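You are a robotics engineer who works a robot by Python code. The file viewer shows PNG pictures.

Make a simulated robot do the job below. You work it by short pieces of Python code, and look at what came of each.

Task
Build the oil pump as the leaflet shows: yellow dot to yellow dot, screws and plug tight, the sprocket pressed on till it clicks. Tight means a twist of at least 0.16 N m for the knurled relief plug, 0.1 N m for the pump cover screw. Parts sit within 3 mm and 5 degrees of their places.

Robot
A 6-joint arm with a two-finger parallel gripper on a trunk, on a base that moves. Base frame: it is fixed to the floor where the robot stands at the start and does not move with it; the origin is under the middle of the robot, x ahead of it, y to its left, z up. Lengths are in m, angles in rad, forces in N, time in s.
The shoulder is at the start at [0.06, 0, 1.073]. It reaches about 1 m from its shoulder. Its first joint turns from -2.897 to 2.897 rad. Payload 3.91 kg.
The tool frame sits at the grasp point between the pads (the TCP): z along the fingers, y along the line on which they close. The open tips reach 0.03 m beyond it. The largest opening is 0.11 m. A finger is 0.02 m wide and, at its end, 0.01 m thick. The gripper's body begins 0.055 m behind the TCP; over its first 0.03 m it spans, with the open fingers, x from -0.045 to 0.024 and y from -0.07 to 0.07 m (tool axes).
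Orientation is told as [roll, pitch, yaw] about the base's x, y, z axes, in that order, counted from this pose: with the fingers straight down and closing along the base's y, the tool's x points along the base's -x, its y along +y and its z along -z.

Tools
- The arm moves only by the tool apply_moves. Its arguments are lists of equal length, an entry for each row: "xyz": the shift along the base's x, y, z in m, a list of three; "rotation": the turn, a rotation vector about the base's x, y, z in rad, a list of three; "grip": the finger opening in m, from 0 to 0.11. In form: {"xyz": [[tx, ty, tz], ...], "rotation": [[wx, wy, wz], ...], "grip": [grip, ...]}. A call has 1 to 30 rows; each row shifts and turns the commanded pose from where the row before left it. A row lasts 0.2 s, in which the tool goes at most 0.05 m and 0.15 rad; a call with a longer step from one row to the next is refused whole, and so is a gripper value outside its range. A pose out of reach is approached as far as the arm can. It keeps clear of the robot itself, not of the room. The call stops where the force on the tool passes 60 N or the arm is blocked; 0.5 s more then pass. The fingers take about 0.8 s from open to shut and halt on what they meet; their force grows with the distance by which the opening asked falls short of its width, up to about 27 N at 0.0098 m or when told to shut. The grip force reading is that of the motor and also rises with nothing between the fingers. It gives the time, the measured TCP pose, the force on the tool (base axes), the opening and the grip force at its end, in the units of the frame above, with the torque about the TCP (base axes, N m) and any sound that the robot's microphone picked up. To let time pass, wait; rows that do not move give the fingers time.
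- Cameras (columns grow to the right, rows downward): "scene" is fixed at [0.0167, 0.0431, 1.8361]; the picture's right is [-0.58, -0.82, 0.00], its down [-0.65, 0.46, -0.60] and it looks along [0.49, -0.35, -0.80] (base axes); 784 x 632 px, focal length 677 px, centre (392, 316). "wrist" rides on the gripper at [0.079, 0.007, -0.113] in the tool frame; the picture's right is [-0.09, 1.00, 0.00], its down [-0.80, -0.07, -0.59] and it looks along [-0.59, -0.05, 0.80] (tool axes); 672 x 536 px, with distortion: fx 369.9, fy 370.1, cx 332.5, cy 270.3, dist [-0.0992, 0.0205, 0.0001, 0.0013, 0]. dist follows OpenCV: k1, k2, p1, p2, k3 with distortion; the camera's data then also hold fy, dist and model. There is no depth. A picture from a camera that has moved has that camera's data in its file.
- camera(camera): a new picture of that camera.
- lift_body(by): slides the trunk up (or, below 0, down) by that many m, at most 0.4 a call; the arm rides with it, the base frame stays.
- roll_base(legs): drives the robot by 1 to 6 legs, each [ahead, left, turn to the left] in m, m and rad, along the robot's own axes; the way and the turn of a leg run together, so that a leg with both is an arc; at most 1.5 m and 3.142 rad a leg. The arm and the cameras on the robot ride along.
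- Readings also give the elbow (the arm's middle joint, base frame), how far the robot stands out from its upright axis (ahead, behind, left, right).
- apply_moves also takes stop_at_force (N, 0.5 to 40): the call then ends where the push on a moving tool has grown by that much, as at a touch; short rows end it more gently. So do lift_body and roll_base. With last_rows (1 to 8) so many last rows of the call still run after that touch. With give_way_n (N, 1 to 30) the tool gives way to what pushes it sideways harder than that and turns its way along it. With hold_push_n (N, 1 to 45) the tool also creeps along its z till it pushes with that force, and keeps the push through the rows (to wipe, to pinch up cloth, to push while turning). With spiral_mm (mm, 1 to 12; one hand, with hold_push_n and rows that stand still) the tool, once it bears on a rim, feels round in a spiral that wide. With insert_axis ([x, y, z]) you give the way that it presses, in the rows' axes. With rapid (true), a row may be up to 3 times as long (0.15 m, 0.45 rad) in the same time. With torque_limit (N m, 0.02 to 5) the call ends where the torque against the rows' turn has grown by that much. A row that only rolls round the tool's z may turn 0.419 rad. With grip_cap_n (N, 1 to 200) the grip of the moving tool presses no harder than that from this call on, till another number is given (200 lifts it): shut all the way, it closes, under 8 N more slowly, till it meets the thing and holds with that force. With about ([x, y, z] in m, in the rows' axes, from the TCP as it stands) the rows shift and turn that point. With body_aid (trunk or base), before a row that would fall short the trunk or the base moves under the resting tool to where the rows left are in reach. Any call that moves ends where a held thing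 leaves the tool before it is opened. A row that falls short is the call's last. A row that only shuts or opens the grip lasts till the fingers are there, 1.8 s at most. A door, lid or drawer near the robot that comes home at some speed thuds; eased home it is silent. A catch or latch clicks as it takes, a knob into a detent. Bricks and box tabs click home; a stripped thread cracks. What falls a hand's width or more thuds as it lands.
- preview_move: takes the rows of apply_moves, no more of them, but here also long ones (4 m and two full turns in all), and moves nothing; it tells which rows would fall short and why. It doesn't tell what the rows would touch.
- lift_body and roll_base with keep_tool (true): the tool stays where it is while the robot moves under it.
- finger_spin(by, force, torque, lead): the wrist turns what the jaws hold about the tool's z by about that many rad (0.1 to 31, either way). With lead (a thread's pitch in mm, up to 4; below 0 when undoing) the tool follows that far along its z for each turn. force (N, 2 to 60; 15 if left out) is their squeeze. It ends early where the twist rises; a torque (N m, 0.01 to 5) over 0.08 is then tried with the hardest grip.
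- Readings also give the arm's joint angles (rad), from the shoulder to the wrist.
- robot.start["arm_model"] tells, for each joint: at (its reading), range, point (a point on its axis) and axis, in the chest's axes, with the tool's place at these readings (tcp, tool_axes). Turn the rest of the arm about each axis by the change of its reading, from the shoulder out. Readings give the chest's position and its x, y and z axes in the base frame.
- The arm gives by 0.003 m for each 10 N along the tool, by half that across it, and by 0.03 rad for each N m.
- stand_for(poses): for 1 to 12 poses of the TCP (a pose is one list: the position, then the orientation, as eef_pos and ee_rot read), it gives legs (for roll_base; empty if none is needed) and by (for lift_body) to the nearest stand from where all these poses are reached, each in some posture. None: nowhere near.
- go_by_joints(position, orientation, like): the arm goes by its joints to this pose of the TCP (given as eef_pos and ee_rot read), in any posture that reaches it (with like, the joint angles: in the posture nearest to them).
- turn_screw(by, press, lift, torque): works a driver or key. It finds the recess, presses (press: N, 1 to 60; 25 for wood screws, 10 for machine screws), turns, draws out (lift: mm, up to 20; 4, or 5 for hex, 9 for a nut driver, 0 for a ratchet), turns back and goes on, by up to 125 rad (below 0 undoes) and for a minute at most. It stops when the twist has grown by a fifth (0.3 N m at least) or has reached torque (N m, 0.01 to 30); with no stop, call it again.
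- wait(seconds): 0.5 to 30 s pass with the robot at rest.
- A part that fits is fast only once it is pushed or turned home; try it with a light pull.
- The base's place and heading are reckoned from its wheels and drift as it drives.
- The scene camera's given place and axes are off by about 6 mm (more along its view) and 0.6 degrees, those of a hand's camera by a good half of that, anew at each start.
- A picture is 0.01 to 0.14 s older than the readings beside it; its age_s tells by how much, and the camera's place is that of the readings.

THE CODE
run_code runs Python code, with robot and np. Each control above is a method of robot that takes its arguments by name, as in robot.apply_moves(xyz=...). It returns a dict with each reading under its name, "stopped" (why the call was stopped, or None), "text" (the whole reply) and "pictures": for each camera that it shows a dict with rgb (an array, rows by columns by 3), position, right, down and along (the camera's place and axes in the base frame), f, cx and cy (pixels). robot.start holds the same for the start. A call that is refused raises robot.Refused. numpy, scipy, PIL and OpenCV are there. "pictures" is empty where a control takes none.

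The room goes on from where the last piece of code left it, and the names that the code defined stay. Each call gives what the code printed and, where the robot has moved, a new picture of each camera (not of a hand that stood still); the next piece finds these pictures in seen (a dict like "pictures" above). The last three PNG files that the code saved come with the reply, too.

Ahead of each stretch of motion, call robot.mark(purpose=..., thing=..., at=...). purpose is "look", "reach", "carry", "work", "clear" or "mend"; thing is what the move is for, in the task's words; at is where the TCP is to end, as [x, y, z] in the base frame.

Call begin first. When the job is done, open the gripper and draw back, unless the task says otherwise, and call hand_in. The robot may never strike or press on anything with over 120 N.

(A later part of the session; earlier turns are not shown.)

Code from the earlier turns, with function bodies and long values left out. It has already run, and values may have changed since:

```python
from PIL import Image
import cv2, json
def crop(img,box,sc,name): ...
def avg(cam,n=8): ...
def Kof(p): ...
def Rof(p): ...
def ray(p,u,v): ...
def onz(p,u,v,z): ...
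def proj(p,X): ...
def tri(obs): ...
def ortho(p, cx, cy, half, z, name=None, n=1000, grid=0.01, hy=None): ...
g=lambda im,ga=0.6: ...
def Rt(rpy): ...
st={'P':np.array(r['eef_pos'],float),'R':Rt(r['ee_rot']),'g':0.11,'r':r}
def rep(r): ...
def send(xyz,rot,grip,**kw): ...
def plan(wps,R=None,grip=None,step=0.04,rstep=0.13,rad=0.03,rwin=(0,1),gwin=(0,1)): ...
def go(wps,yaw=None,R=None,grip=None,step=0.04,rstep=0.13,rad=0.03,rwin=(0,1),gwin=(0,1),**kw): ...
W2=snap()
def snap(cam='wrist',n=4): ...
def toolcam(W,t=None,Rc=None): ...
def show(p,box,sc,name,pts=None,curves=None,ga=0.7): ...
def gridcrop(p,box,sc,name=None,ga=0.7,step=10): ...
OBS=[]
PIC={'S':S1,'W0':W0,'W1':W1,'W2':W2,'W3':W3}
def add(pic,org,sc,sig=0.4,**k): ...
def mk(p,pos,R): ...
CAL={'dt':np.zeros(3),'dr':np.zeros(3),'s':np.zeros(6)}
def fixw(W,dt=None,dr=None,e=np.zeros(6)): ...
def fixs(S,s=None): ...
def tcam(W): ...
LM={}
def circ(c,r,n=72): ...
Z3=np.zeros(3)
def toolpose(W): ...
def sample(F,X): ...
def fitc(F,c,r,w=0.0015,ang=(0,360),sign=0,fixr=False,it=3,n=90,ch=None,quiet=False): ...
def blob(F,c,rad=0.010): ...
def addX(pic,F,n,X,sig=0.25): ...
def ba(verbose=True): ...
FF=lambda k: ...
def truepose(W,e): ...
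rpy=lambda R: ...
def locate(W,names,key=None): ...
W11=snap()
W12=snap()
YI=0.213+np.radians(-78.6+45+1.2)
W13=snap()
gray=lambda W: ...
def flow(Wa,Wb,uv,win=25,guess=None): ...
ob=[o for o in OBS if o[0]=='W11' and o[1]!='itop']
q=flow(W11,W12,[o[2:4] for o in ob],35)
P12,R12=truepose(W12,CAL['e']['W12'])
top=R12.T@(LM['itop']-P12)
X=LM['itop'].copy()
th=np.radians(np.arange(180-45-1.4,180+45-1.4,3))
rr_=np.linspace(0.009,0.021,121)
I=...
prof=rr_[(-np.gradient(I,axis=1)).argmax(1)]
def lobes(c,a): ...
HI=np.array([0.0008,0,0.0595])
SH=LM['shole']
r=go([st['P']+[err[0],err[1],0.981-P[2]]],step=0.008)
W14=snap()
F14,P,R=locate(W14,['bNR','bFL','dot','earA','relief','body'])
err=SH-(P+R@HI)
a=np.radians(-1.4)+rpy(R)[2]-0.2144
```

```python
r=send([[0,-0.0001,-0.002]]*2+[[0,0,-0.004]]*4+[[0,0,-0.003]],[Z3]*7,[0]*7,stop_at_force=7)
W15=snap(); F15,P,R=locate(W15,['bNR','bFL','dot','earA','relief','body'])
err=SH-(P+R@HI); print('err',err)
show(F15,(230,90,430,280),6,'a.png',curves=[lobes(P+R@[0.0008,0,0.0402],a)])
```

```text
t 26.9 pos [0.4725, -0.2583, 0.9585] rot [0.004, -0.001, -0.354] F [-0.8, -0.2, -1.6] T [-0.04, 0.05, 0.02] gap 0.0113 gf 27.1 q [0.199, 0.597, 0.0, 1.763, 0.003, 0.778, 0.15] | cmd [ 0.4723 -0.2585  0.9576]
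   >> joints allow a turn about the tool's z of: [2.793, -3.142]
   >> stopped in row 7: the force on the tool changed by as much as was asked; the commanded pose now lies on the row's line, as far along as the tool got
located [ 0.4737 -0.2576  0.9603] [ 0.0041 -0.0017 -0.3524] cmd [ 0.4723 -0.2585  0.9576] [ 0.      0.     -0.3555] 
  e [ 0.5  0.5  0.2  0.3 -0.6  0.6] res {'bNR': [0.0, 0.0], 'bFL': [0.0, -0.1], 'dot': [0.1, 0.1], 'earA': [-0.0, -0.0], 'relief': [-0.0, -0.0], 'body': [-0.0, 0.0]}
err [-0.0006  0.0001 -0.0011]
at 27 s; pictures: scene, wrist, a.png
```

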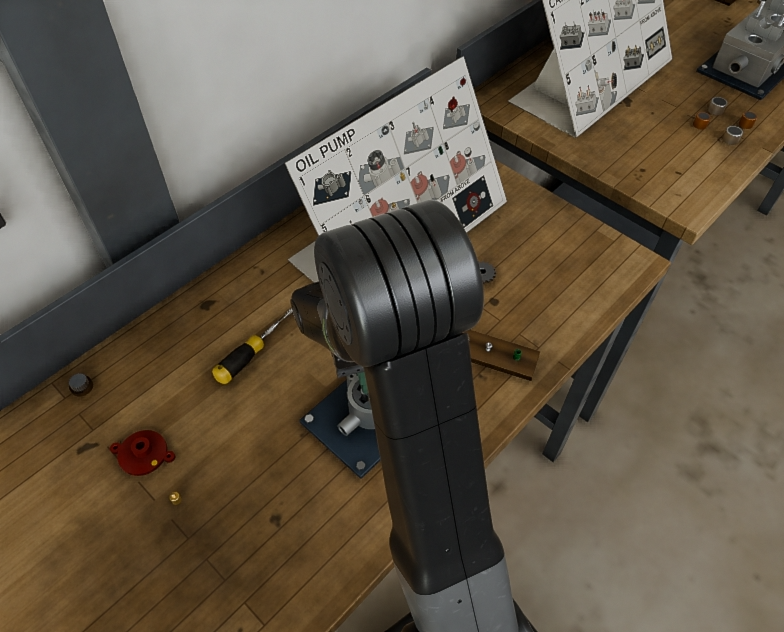

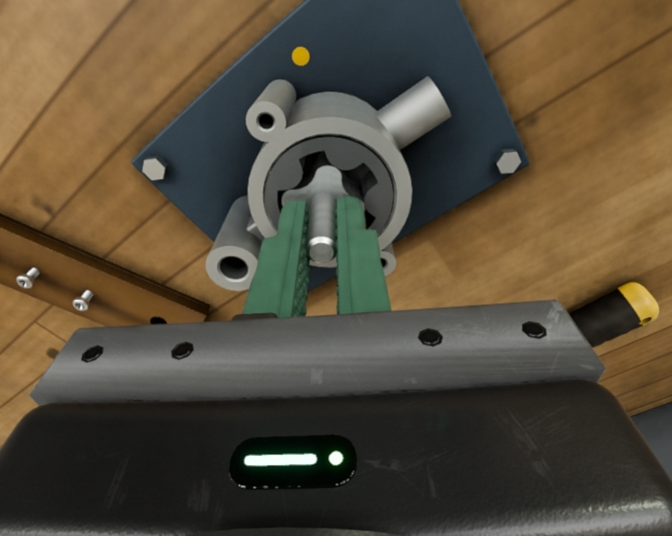

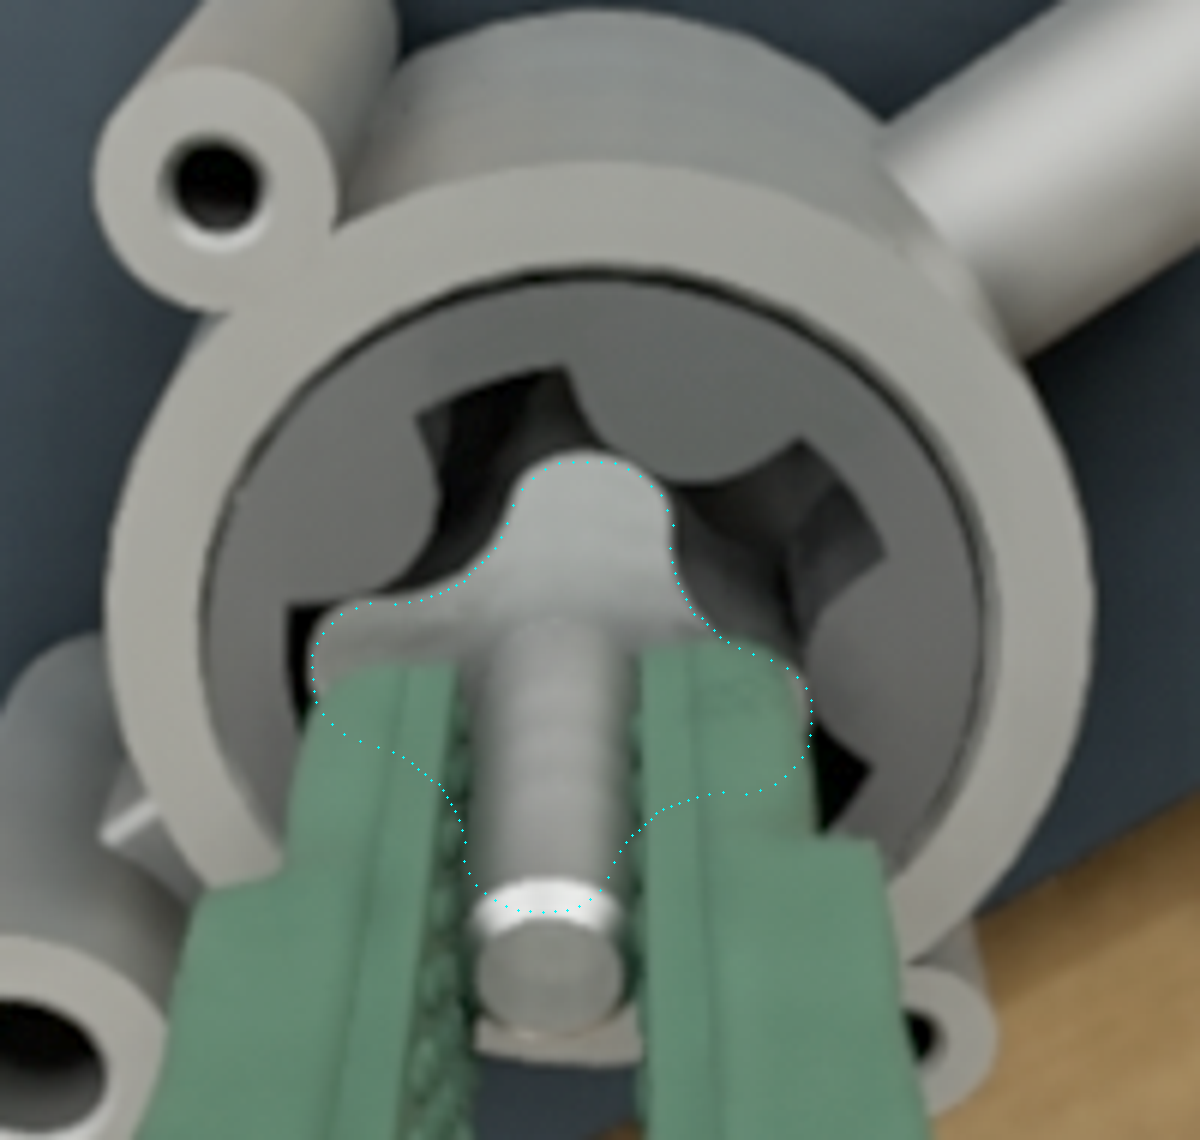

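```python
robot.mark(purpose='clear',thing='inner rotor',at=[0.473,-0.2575,1.01])
st['P'][2]=0.9598
r=send([Z3],[Z3],[0.03])
W16=snap(); F16,P,R=locate(W16,['bNR','bFL','dot','earA','body'])
show(F16,(230,90,430,280),6,'a.png',curves=[lobes([SH[0],SH[1],0.9187],a),circ([SH[0],SH[1],0.9187+0.0374],0.0046)])
FS=FF('S')
ims=[ortho(dict(F,rgb=g(F['rgb'])),0.617,0.078,0.06,0.866,n=700) for F in (FS,FF('W6'))]
Image.fromarray(np.hstack(ims)).save('b.png')
print(LM['chole'],LM['cdot'])
```

```text
t 28.5 pos [0.4728, -0.2591, 0.9594] rot [0.004, -0.001, -0.354] F [-0.7, 0.0, -0.6] T [0.0, -0.02, 0.0] gap 0.0296 gf 0.1 q [0.202, 0.599, 0.0, 1.761, 0.003, 0.778, 0.147] | cmd [ 0.4723 -0.2585  0.9598]
   >> mean force: [-0.37, -0.01, -0.07]
   >> joints allow a turn about the tool's z of: [2.793, -3.142]
located [ 0.4737 -0.2588  0.9598] [ 0.0045 -0.0012 -0.3519] cmd [ 0.4723 -0.2585  0.9598] [ 0.      0.     -0.3555] 
  e [ 0.4  0.5 -0.4 -0.1 -0.3  0.6] res {'bNR': [0.0, 0.0], 'bFL': [-0.0, -0.0], 'dot': [0.0, 0.0], 'earA': [-0.0, -0.0], 'body': [0.0, 0.0]}
[0.6201 0.0753 0.879 ] [0.5891 0.0698 0.8651]
at 29 s; pictures: scene, wrist, a.png, b.png
```

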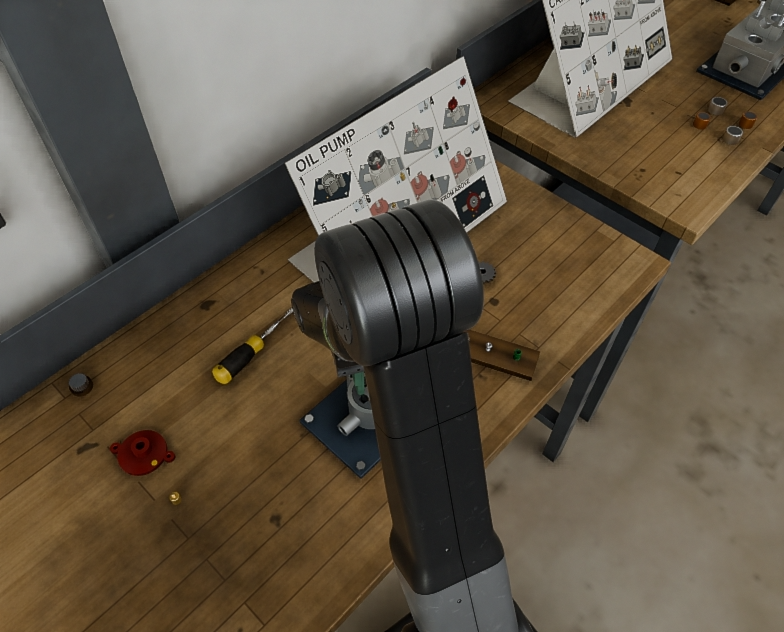

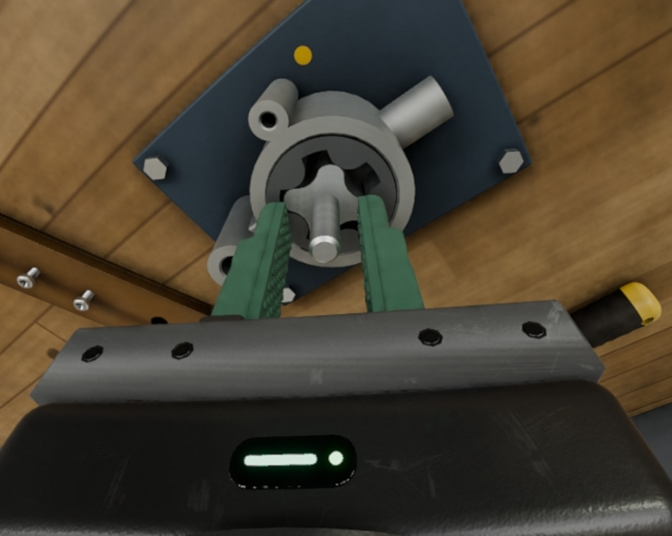

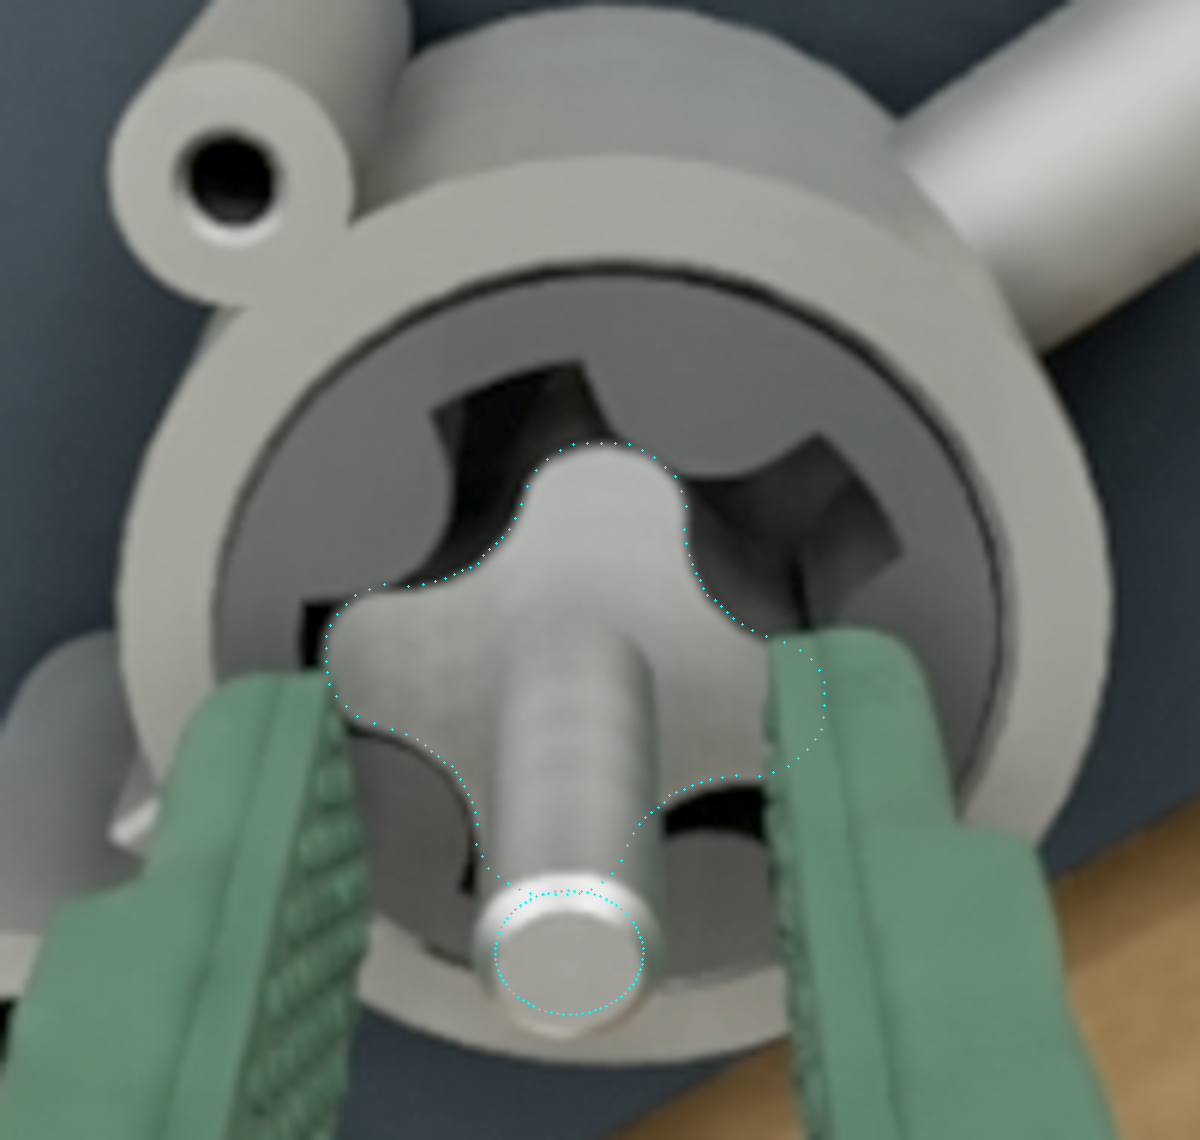

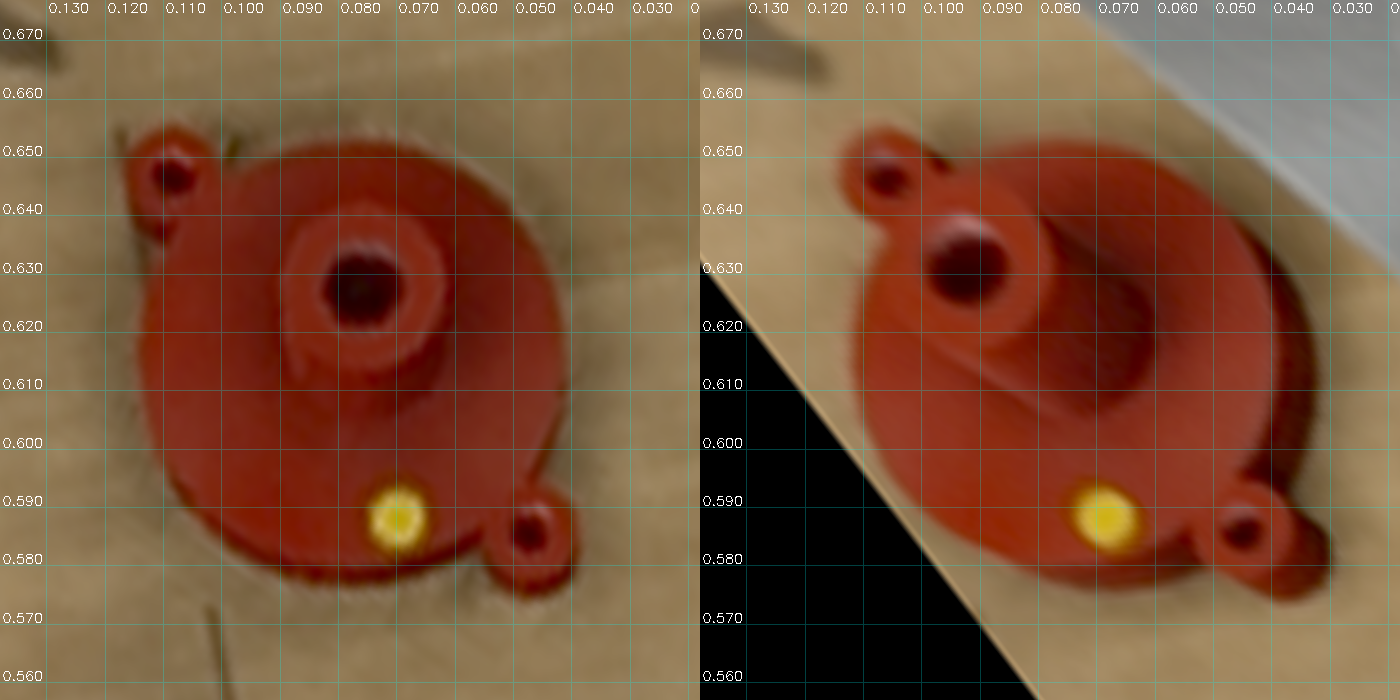

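```python
robot.mark(purpose='reach',thing='pump cover',at=[0.6195,0.0753,0.90])
P=st['P']
r=go([[P[0],P[1],1.02],[0.6195,0.0753,0.98],[0.6195,0.0753,0.903]],yaw=0.3,grip=0.05,step=0.045,rad=0.03,rwin=(0.12,0.85),gwin=(0.2,0.7))
W17=snap(); P,R=toolpose(W17); print(P,rpy(R))
F17=fixw(W17)
Image.fromarray(np.hstack([ortho(dict(F17,rgb=g(F17['rgb'])),0.617,0.078,0.05,z,n=700) for z in (0.865,0.879)])).save('a.png')
```

```text
t 32.1 pos [0.6201, 0.073, 0.9055] rot [0.0, 0.0, 0.299] F [-0.2, 0.0, 0.0] T [0.03, 0.03, 0.04] gap 0.0494 gf 0.1 q [-0.44, 0.93, 0.0, 1.293, 0.0, 0.915, 0.138] | cmd [0.6195 0.0753 0.903 ]
   >> joints allow a turn about the tool's z of: [2.793, -3.142]
[0.6204 0.0736 0.9052] [ 0.0003 -0.0012  0.3003]
at 32 s; pictures: scene, wrist, a.png
```

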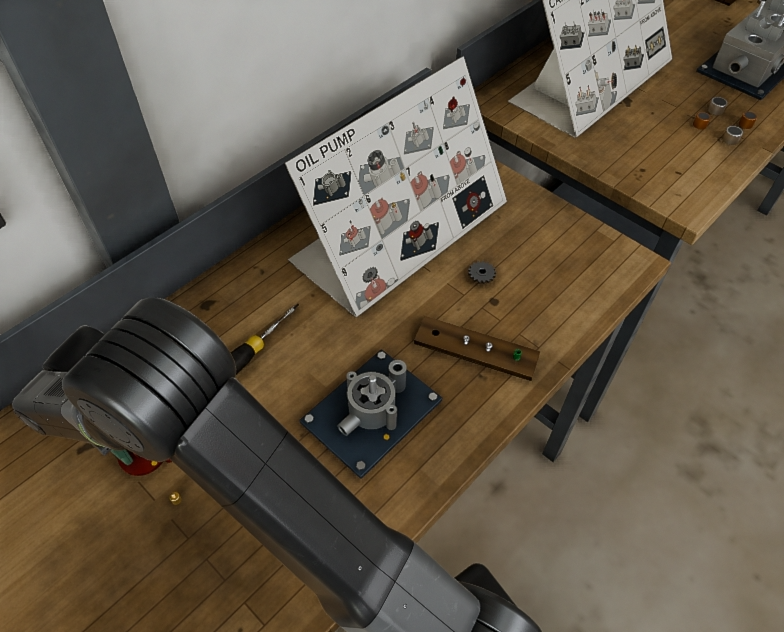

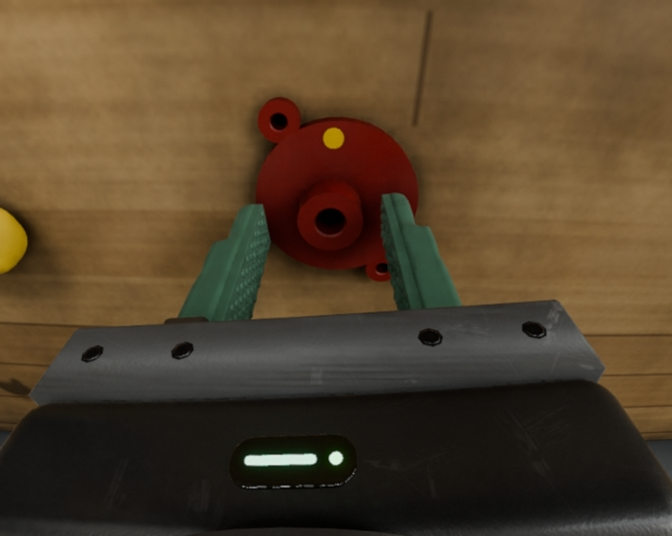

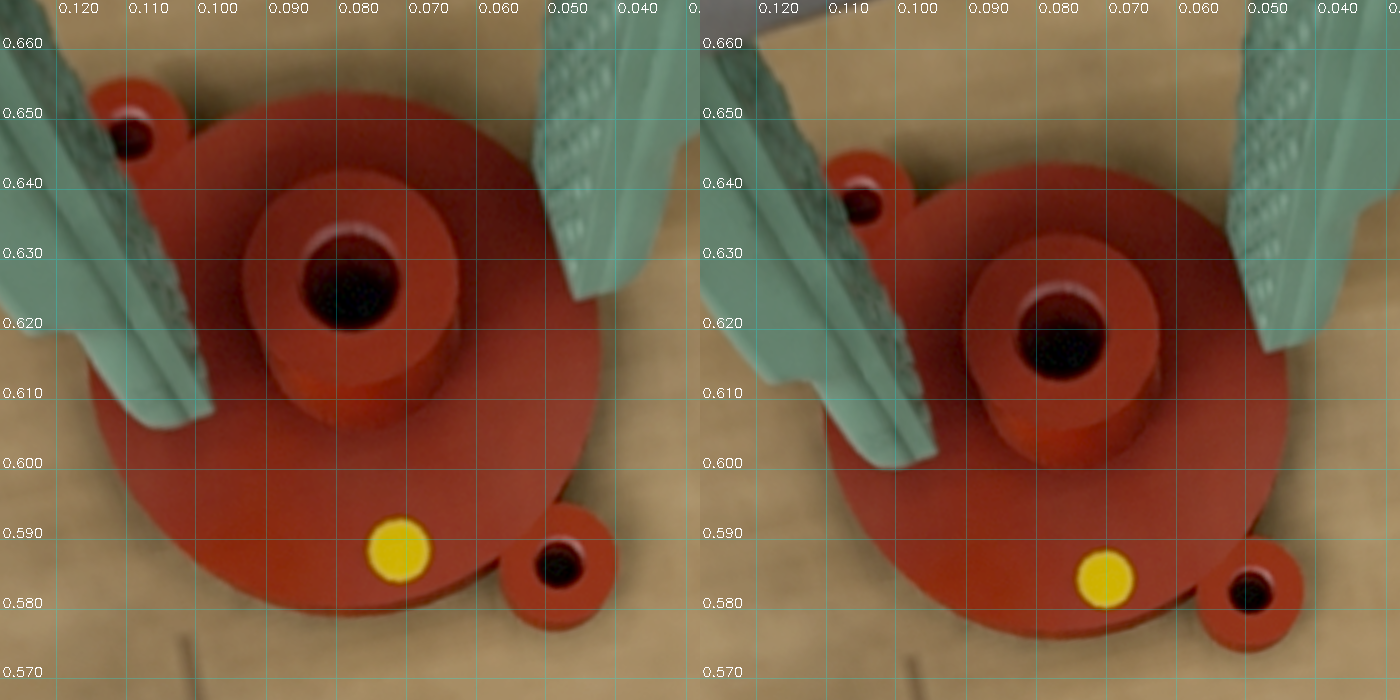

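```python
r=send([[-0.0008,0.0028,-0.004],[0,0,-0.0025],Z3],[Z3]*3,[0.044,0.038,0.0])
W18=snap(); P18,R18=toolpose(W18); print(P18)
assert 0.024<r['finger_gap']<0.030
st['P']=st['P']+[0.001,-0.0003,0.001]
SH=LM['shole']; d=LM['earB']-LM['earA']; AE=np.arctan2(d[1],d[0]); YC=0.3+AE-np.radians(44.93)
robot.mark(purpose='carry',thing='pump cover',at=[SH[0],SH[1],0.96])
P=st['P']
r=go([[P[0],P[1],0.96],[0.50,-0.19,1.035],[SH[0],SH[1],1.035],[SH[0],SH[1],1.02]],yaw=YC,step=0.045,rad=0.04,rwin=(0.12,0.9))
W19=snap()
gridcrop(W19,(170,30,480,320),4,'b.png')
```

```text
t 33.7 pos [0.6192, 0.0776, 0.8979] rot [-0.001, 0.002, 0.299] F [0.7, -0.8, 0.8] T [0.03, 0.0, 0.03] gap 0.0271 gf 26.8 q [-0.447, 0.946, 0.0, 1.292, 0.0, 0.904, 0.145] | cmd [0.6187 0.0781 0.8965]
   >> joints allow a turn about the tool's z of: [2.793, -3.142]
[0.6203 0.0773 0.8983]
t 37.1 pos [0.4722, -0.2567, 1.0189] rot [-0.003, 0.002, -0.29] F [0.3, -0.1, -1.7] T [-0.04, 0.03, 0.04] gap 0.0271 gf 26.9 q [0.197, 0.485, 0.0, 1.716, -0.002, 0.941, 0.093] | cmd [ 0.4725 -0.257   1.02  ]
   >> joints allow a turn about the tool's z of: [2.793, -2.967]
at 37 s; pictures: scene, wrist, b.png
```

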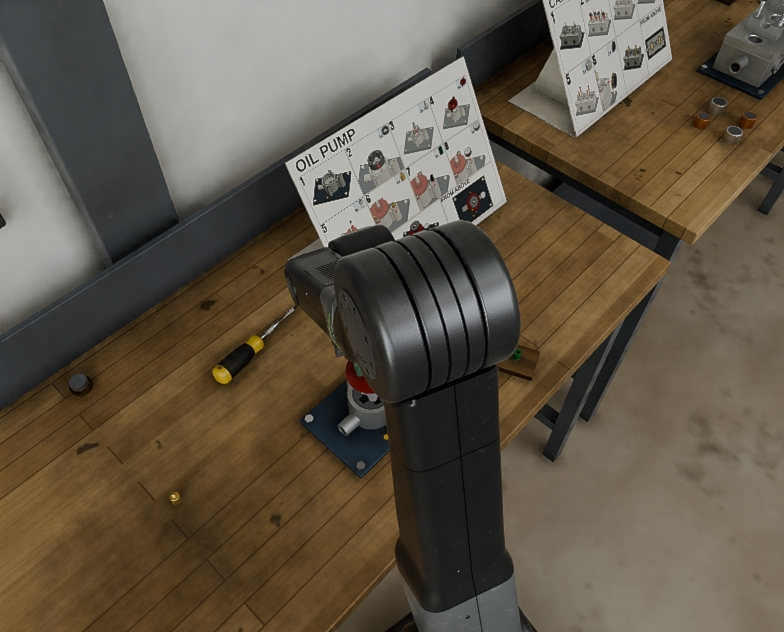

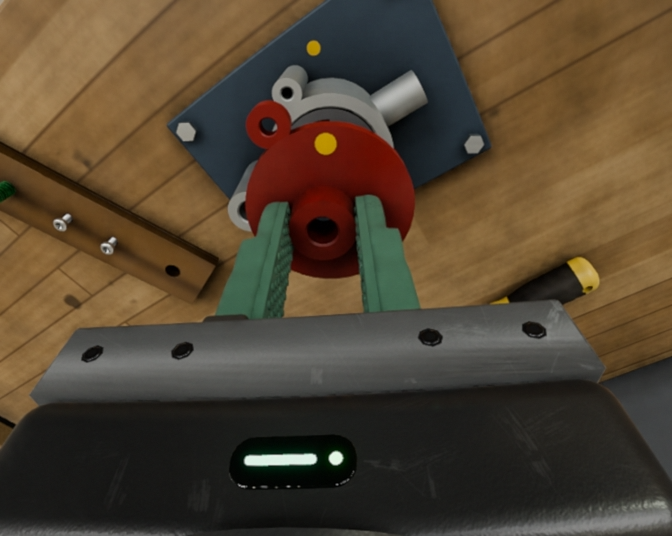

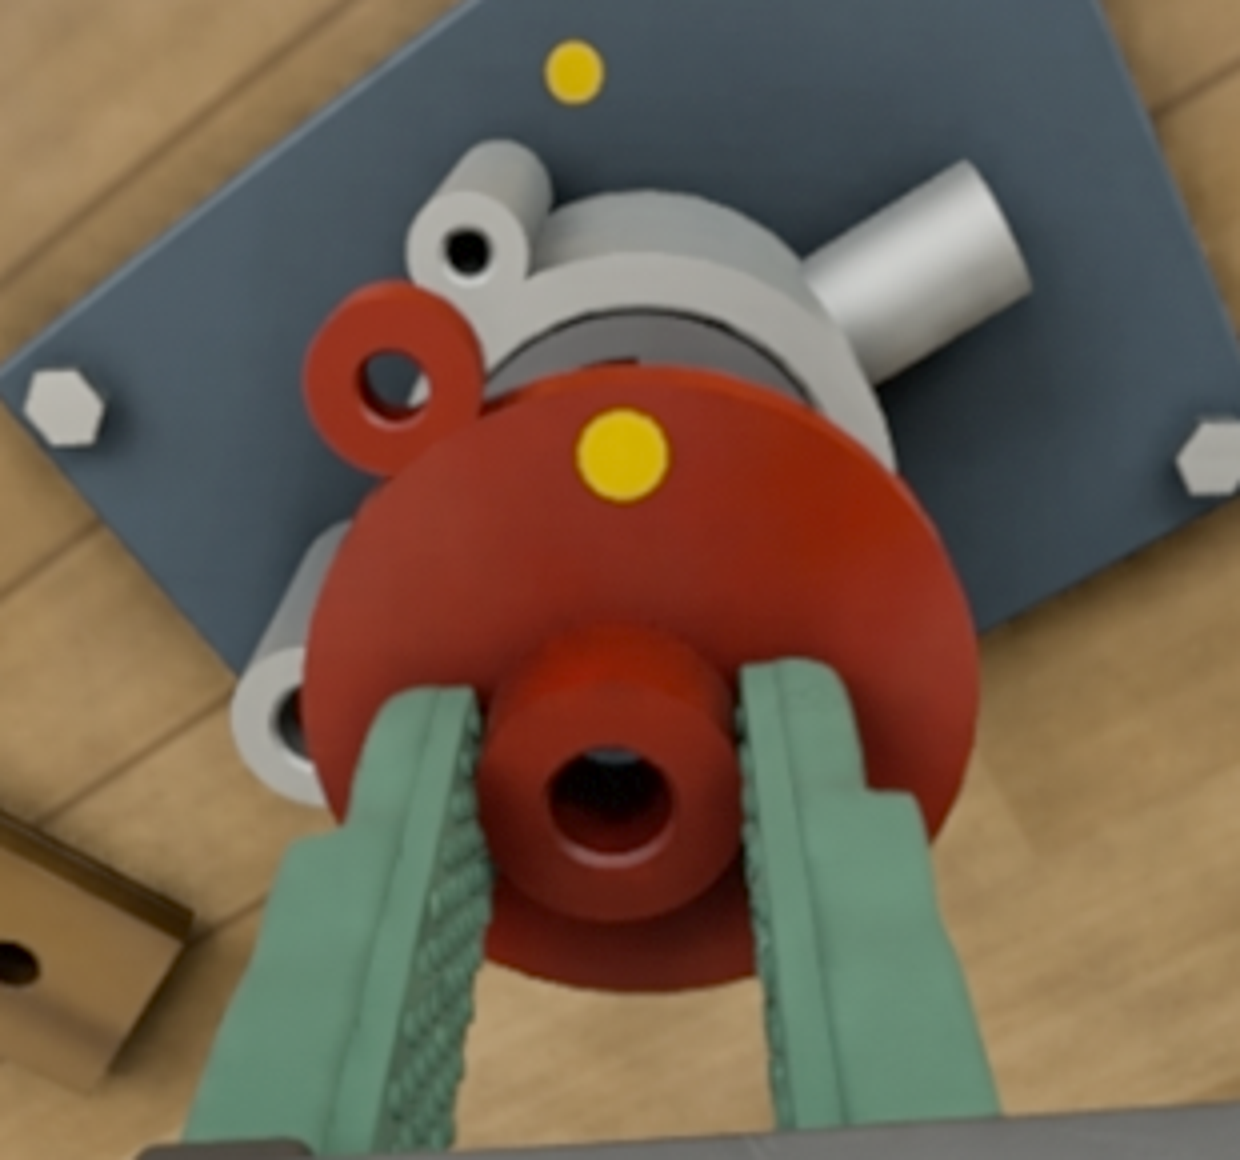

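```python
F19,P,R=locate(W19,['bNR','bFL','dot','earA'],'W19')
# cover geometry from W17
zc=0.8645
eA=fitc(F17,[0.5868,0.0483,zc],0.0083,ang=(-110,30),w=0.001)[0]; eB=fitc(F17,[0.648,0.1095,zc],0.0083,ang=(-90,45),w=0.001)[0]
cc=fitc(F17,[0.6175,0.079,zc],0.037,w=0.001,ang=(-120,30))[0]; cd=fitc(F17,[0.5885,0.071,zc+0.0003],0.0044)[0]
bo=fitc(F17,[0.6196,0.0765,0.8785],0.014,w=0.001,ang=(-100,110))[0]
print('boss offset',bo-cc)
T=tcam(W19); z=0.0338
for z in (0.0328,0.0338,0.0348):
    print(z); hc=fitc(T,[0.002,0.003,z],0.037,w=0.0015,ang=(50,310))[0]
z=0.0338; hc=fitc(T,[0.002,0.003,z],0.037,w=0.0015,ang=(50,310))[0]
hd=fitc(T,onz(T,170+623/4,30+455/4,z-0.0003),0.0044)[0]
he=fitc(T,onz(T,170+393/4,30+389/4,z),0.0083,w=0.001,ang=(60,300))[0]
hb=fitc(T,[0.001,0,z-0.014],0.014,ang=(120,240),fixr=True)[0]
print('dot angle on table',np.degrees(np.arctan2(*(cd-cc)[[1,0]])),'ear',np.degrees(np.arctan2(*(eA-cc)[[1,0]])),np.degrees(np.arctan2(*(eA-eB)[[1,0]])))
for n,h in (('c',hc),('dot',hd),('ear',he),('boss',hb)): print(n,P+R@h)
print('ear angle now',np.degrees(np.arctan2(*(R@(he-hc))[[1,0]])),'dot',np.degrees(np.arctan2(*(R@(hd-hc))[[1,0]])),'want',np.degrees(AE)-180)
print(LM['body'],LM['earA'],SH)
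S2=snap('scene',4)
```

```text
located [ 0.4725 -0.2565  1.0187] [-0.0004  0.001  -0.2893] cmd [ 0.4725 -0.257   1.02  ] [ 0.      0.     -0.2946] 
  e [-0.2  0.5  0.1  0.7 -0.1 -0.1] res {'bNR': [0.0, -0.1], 'bFL': [0.1, 0.0], 'dot': [-0.0, 0.0], 'earA': [-0.0, -0.0]}
  circle [0.5868 0.0482 0.8645] r 0.0085 inl 75 / 90
  circle [0.6478 0.1096 0.8645] r 0.0085 inl 87 / 90
  circle [0.6173 0.079  0.8645] r 0.0370 inl 62 / 90
  circle [0.5884 0.071  0.8648] r 0.0043 inl 90 / 90
  circle [0.6198 0.0764 0.8785] r 0.0140 inl 90 / 90
boss offset [ 0.0025 -0.0026  0.014 ]
0.0328
  circle [0.0019 0.003  0.0328] r 0.0369 inl 56 / 90
0.0338
  circle [0.0014 0.0029 0.0338] r 0.0372 inl 56 / 90
0.0348
  circle [0.0008 0.0029 0.0348] r 0.0374 inl 56 / 90
  circle [0.0014 0.0029 0.0338] r 0.0372 inl 56 / 90
  circle [0.0315 0.0039 0.0335] r 0.0044 inl 90 / 90
  circle [ 0.0402 -0.0173  0.0338] r 0.0091 inl 46 / 90
  circle [-0.0005 -0.0002  0.0198] r 0.0140 inl 87 / 90
dot angle on table -164.4548376828959 ear -134.70443333012733 -134.82167638302676
c [ 0.472  -0.2533  0.9849]
dot [ 0.4433 -0.2438  0.9852]
ear [ 0.429  -0.2617  0.9849]
boss [ 0.4729 -0.2568  0.9989]
ear angle now -169.04011776573407 dot 161.64460638518003 want -169.13561551807337
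[ 0.4718 -0.2536  0.9197] [ 0.4291 -0.2618  0.9197] [ 0.4725 -0.257   0.8996]
at 37 s; pictures: none, as the robot has not moved
```

```python
r=send([[0,0,-0.017]]+[[0,0,-0.005]]*8+[[0,0,-0.002]]*2,[[0,0,-0.004]]+[Z3]*10,[0]*11,stop_at_force=8)
W20=snap(); F20,P,R=locate(W20,['bNR','bFL','dot'])
T=tcam(W20); hc=fitc(T,hc,0.037,w=0.0015,ang=(50,310))[0]; hd=fitc(T,hd,0.0044)[0]; hb=fitc(T,hb,0.014,ang=(120,240),fixr=True)[0]
for n,h in (('c',hc),('dot',hd),('boss',hb)): print(n,P+R@h)
print('dot',np.degrees(np.arctan2(*(R@(hd-hc))[[1,0]])))
show(F20,(170,30,480,320),4,'a.png',curves=[circ(LM['earA']+[0,0,0.006],0.0085,36),circ(LM['body']+[0,0,0.006],0.037)])
```

```text
t 40.0 pos [0.472, -0.2573, 0.9594] rot [-0.001, 0.001, -0.297] F [-0.6, 1.3, 5.9] T [0.03, -0.05, 0.08] gap 0.0271 gf 27.4 q [0.197, 0.599, 0.0, 1.766, -0.002, 0.778, 0.101] | cmd [ 0.4725 -0.257   0.959 ]
   >> joints allow a turn about the tool's z of: [2.793, -2.967]
located [ 0.4719 -0.2566  0.9595] [ 0.      0.0002 -0.2974] cmd [ 0.4725 -0.257   0.959 ] [ 0.      0.     -0.2986] 
  e [-0.5  0.2  0.1  0.2  0.1 -0.2] res {'bNR': [-0.0, -0.1], 'bFL': [0.0, -0.0], 'dot': [-0.0, 0.1]}
  circle [0.0014 0.003  0.0338] r 0.0372 inl 52 / 90
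  circle [0.0315 0.0039 0.0335] r 0.0044 inl 90 / 90
  circle [-0.0005 -0.0001  0.0198] r 0.0140 inl 43 / 90
c [ 0.4715 -0.2534  0.9258]
dot [ 0.4429 -0.2437  0.9261]
boss [ 0.4724 -0.2569  0.9397]
dot 161.2698882337301
at 40 s; pictures: scene, wrist, a.png
```

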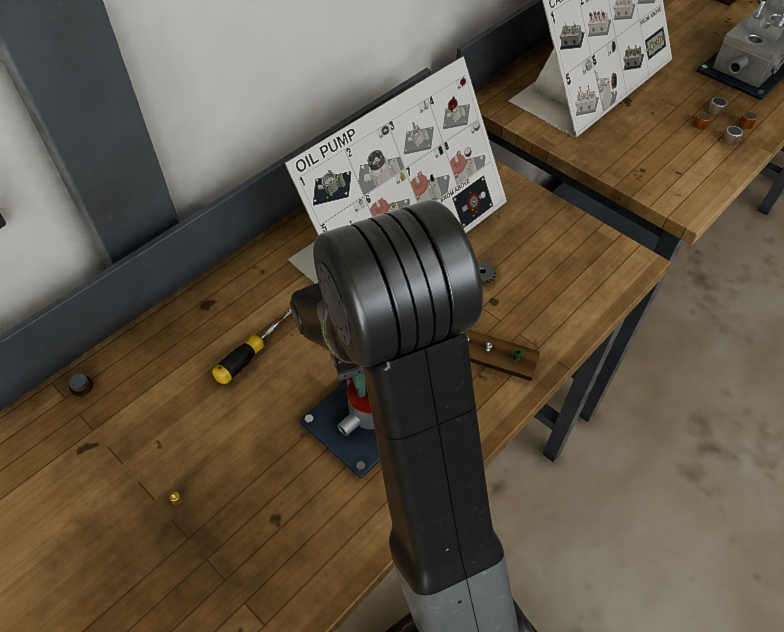

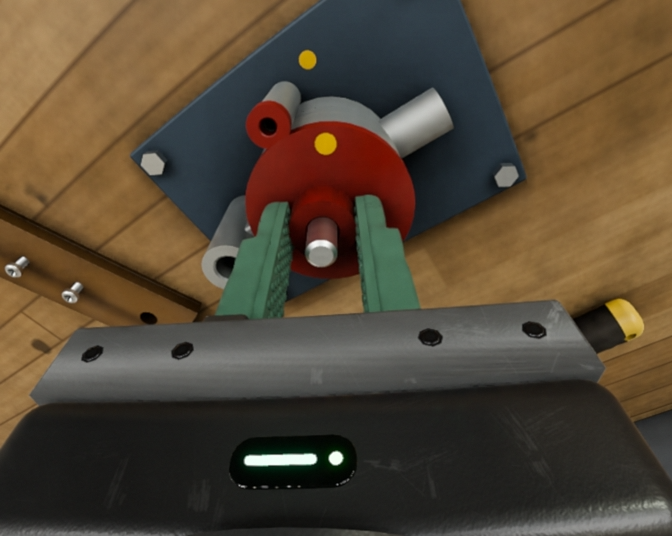

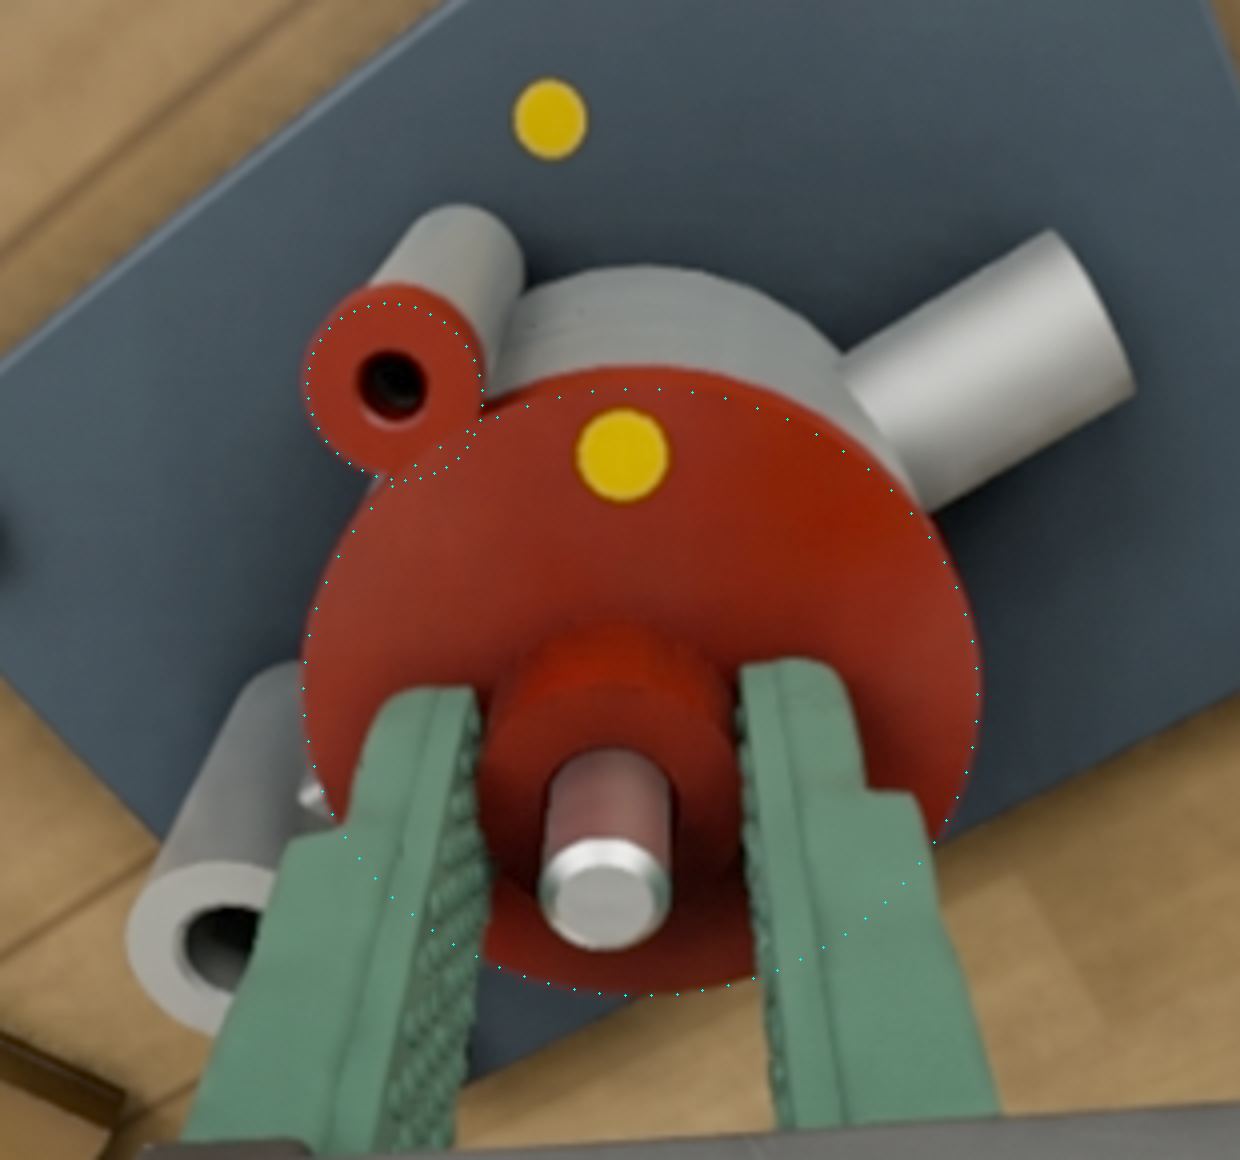

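```python
robot.mark(purpose='clear',thing='pump cover',at=[0.472,-0.257,1.01])
r=send([Z3],[Z3],[0.038])
W21=snap(); F21,P,R=locate(W21,['bNR','bFL','dot'])
COV=fitc(F21,LM['body']+[0,0,0.006],0.037,ang=(-140,110))[0]; cd2=fitc(F21,[0.4429,-0.2437,0.926],0.0044)[0]; print(np.degrees(np.arctan2(*(cd2-COV)[[1,0]])))
Image.fromarray(np.vstack([gridcrop(W21,(0,250,100,312),13),gridcrop(W2,(80,120,180,198),13)])).save('a.png')
print(LM['s1'],LM['s2'])
fitc(FF('W11'),LM['s1'],0.005,sign=-1)
```

```text
t 41.6 pos [0.4722, -0.2571, 0.9591] rot [-0.001, 0.001, -0.297] F [0.0, -0.2, 0.7] T [0.0, 0.01, -0.05] gap 0.0384 gf 0.1 q [0.197, 0.599, 0.0, 1.766, -0.002, 0.778, 0.101] | cmd [ 0.4725 -0.257   0.959 ]
   >> mean force: [-0.17, -0.44, 1.52]
   >> joints allow a turn about the tool's z of: [2.793, -2.967]
located [ 0.4721 -0.2564  0.9593] [ 0.0001  0.0006 -0.2979] cmd [ 0.4725 -0.257   0.959 ] [ 0.      0.     -0.2986] 
  e [-0.5  0.3  0.2  0.1  0.1 -0.4] res {'bNR': [-0.1, -0.1], 'bFL': [0.0, -0.0], 'dot': [0.0, 0.1]}
  circle [ 0.4717 -0.2532  0.9257] r 0.0372 inl 52 / 90
  circle [ 0.4431 -0.2435  0.926 ] r 0.0044 inl 90 / 90
161.16698958503113
[ 0.4832 -0.4588  0.8829] [ 0.4501 -0.482   0.8815]
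  circle [ 0.4835 -0.4587  0.8829] r 0.0054 inl 90 / 90
at 42 s; pictures: scene, wrist, a.png
```

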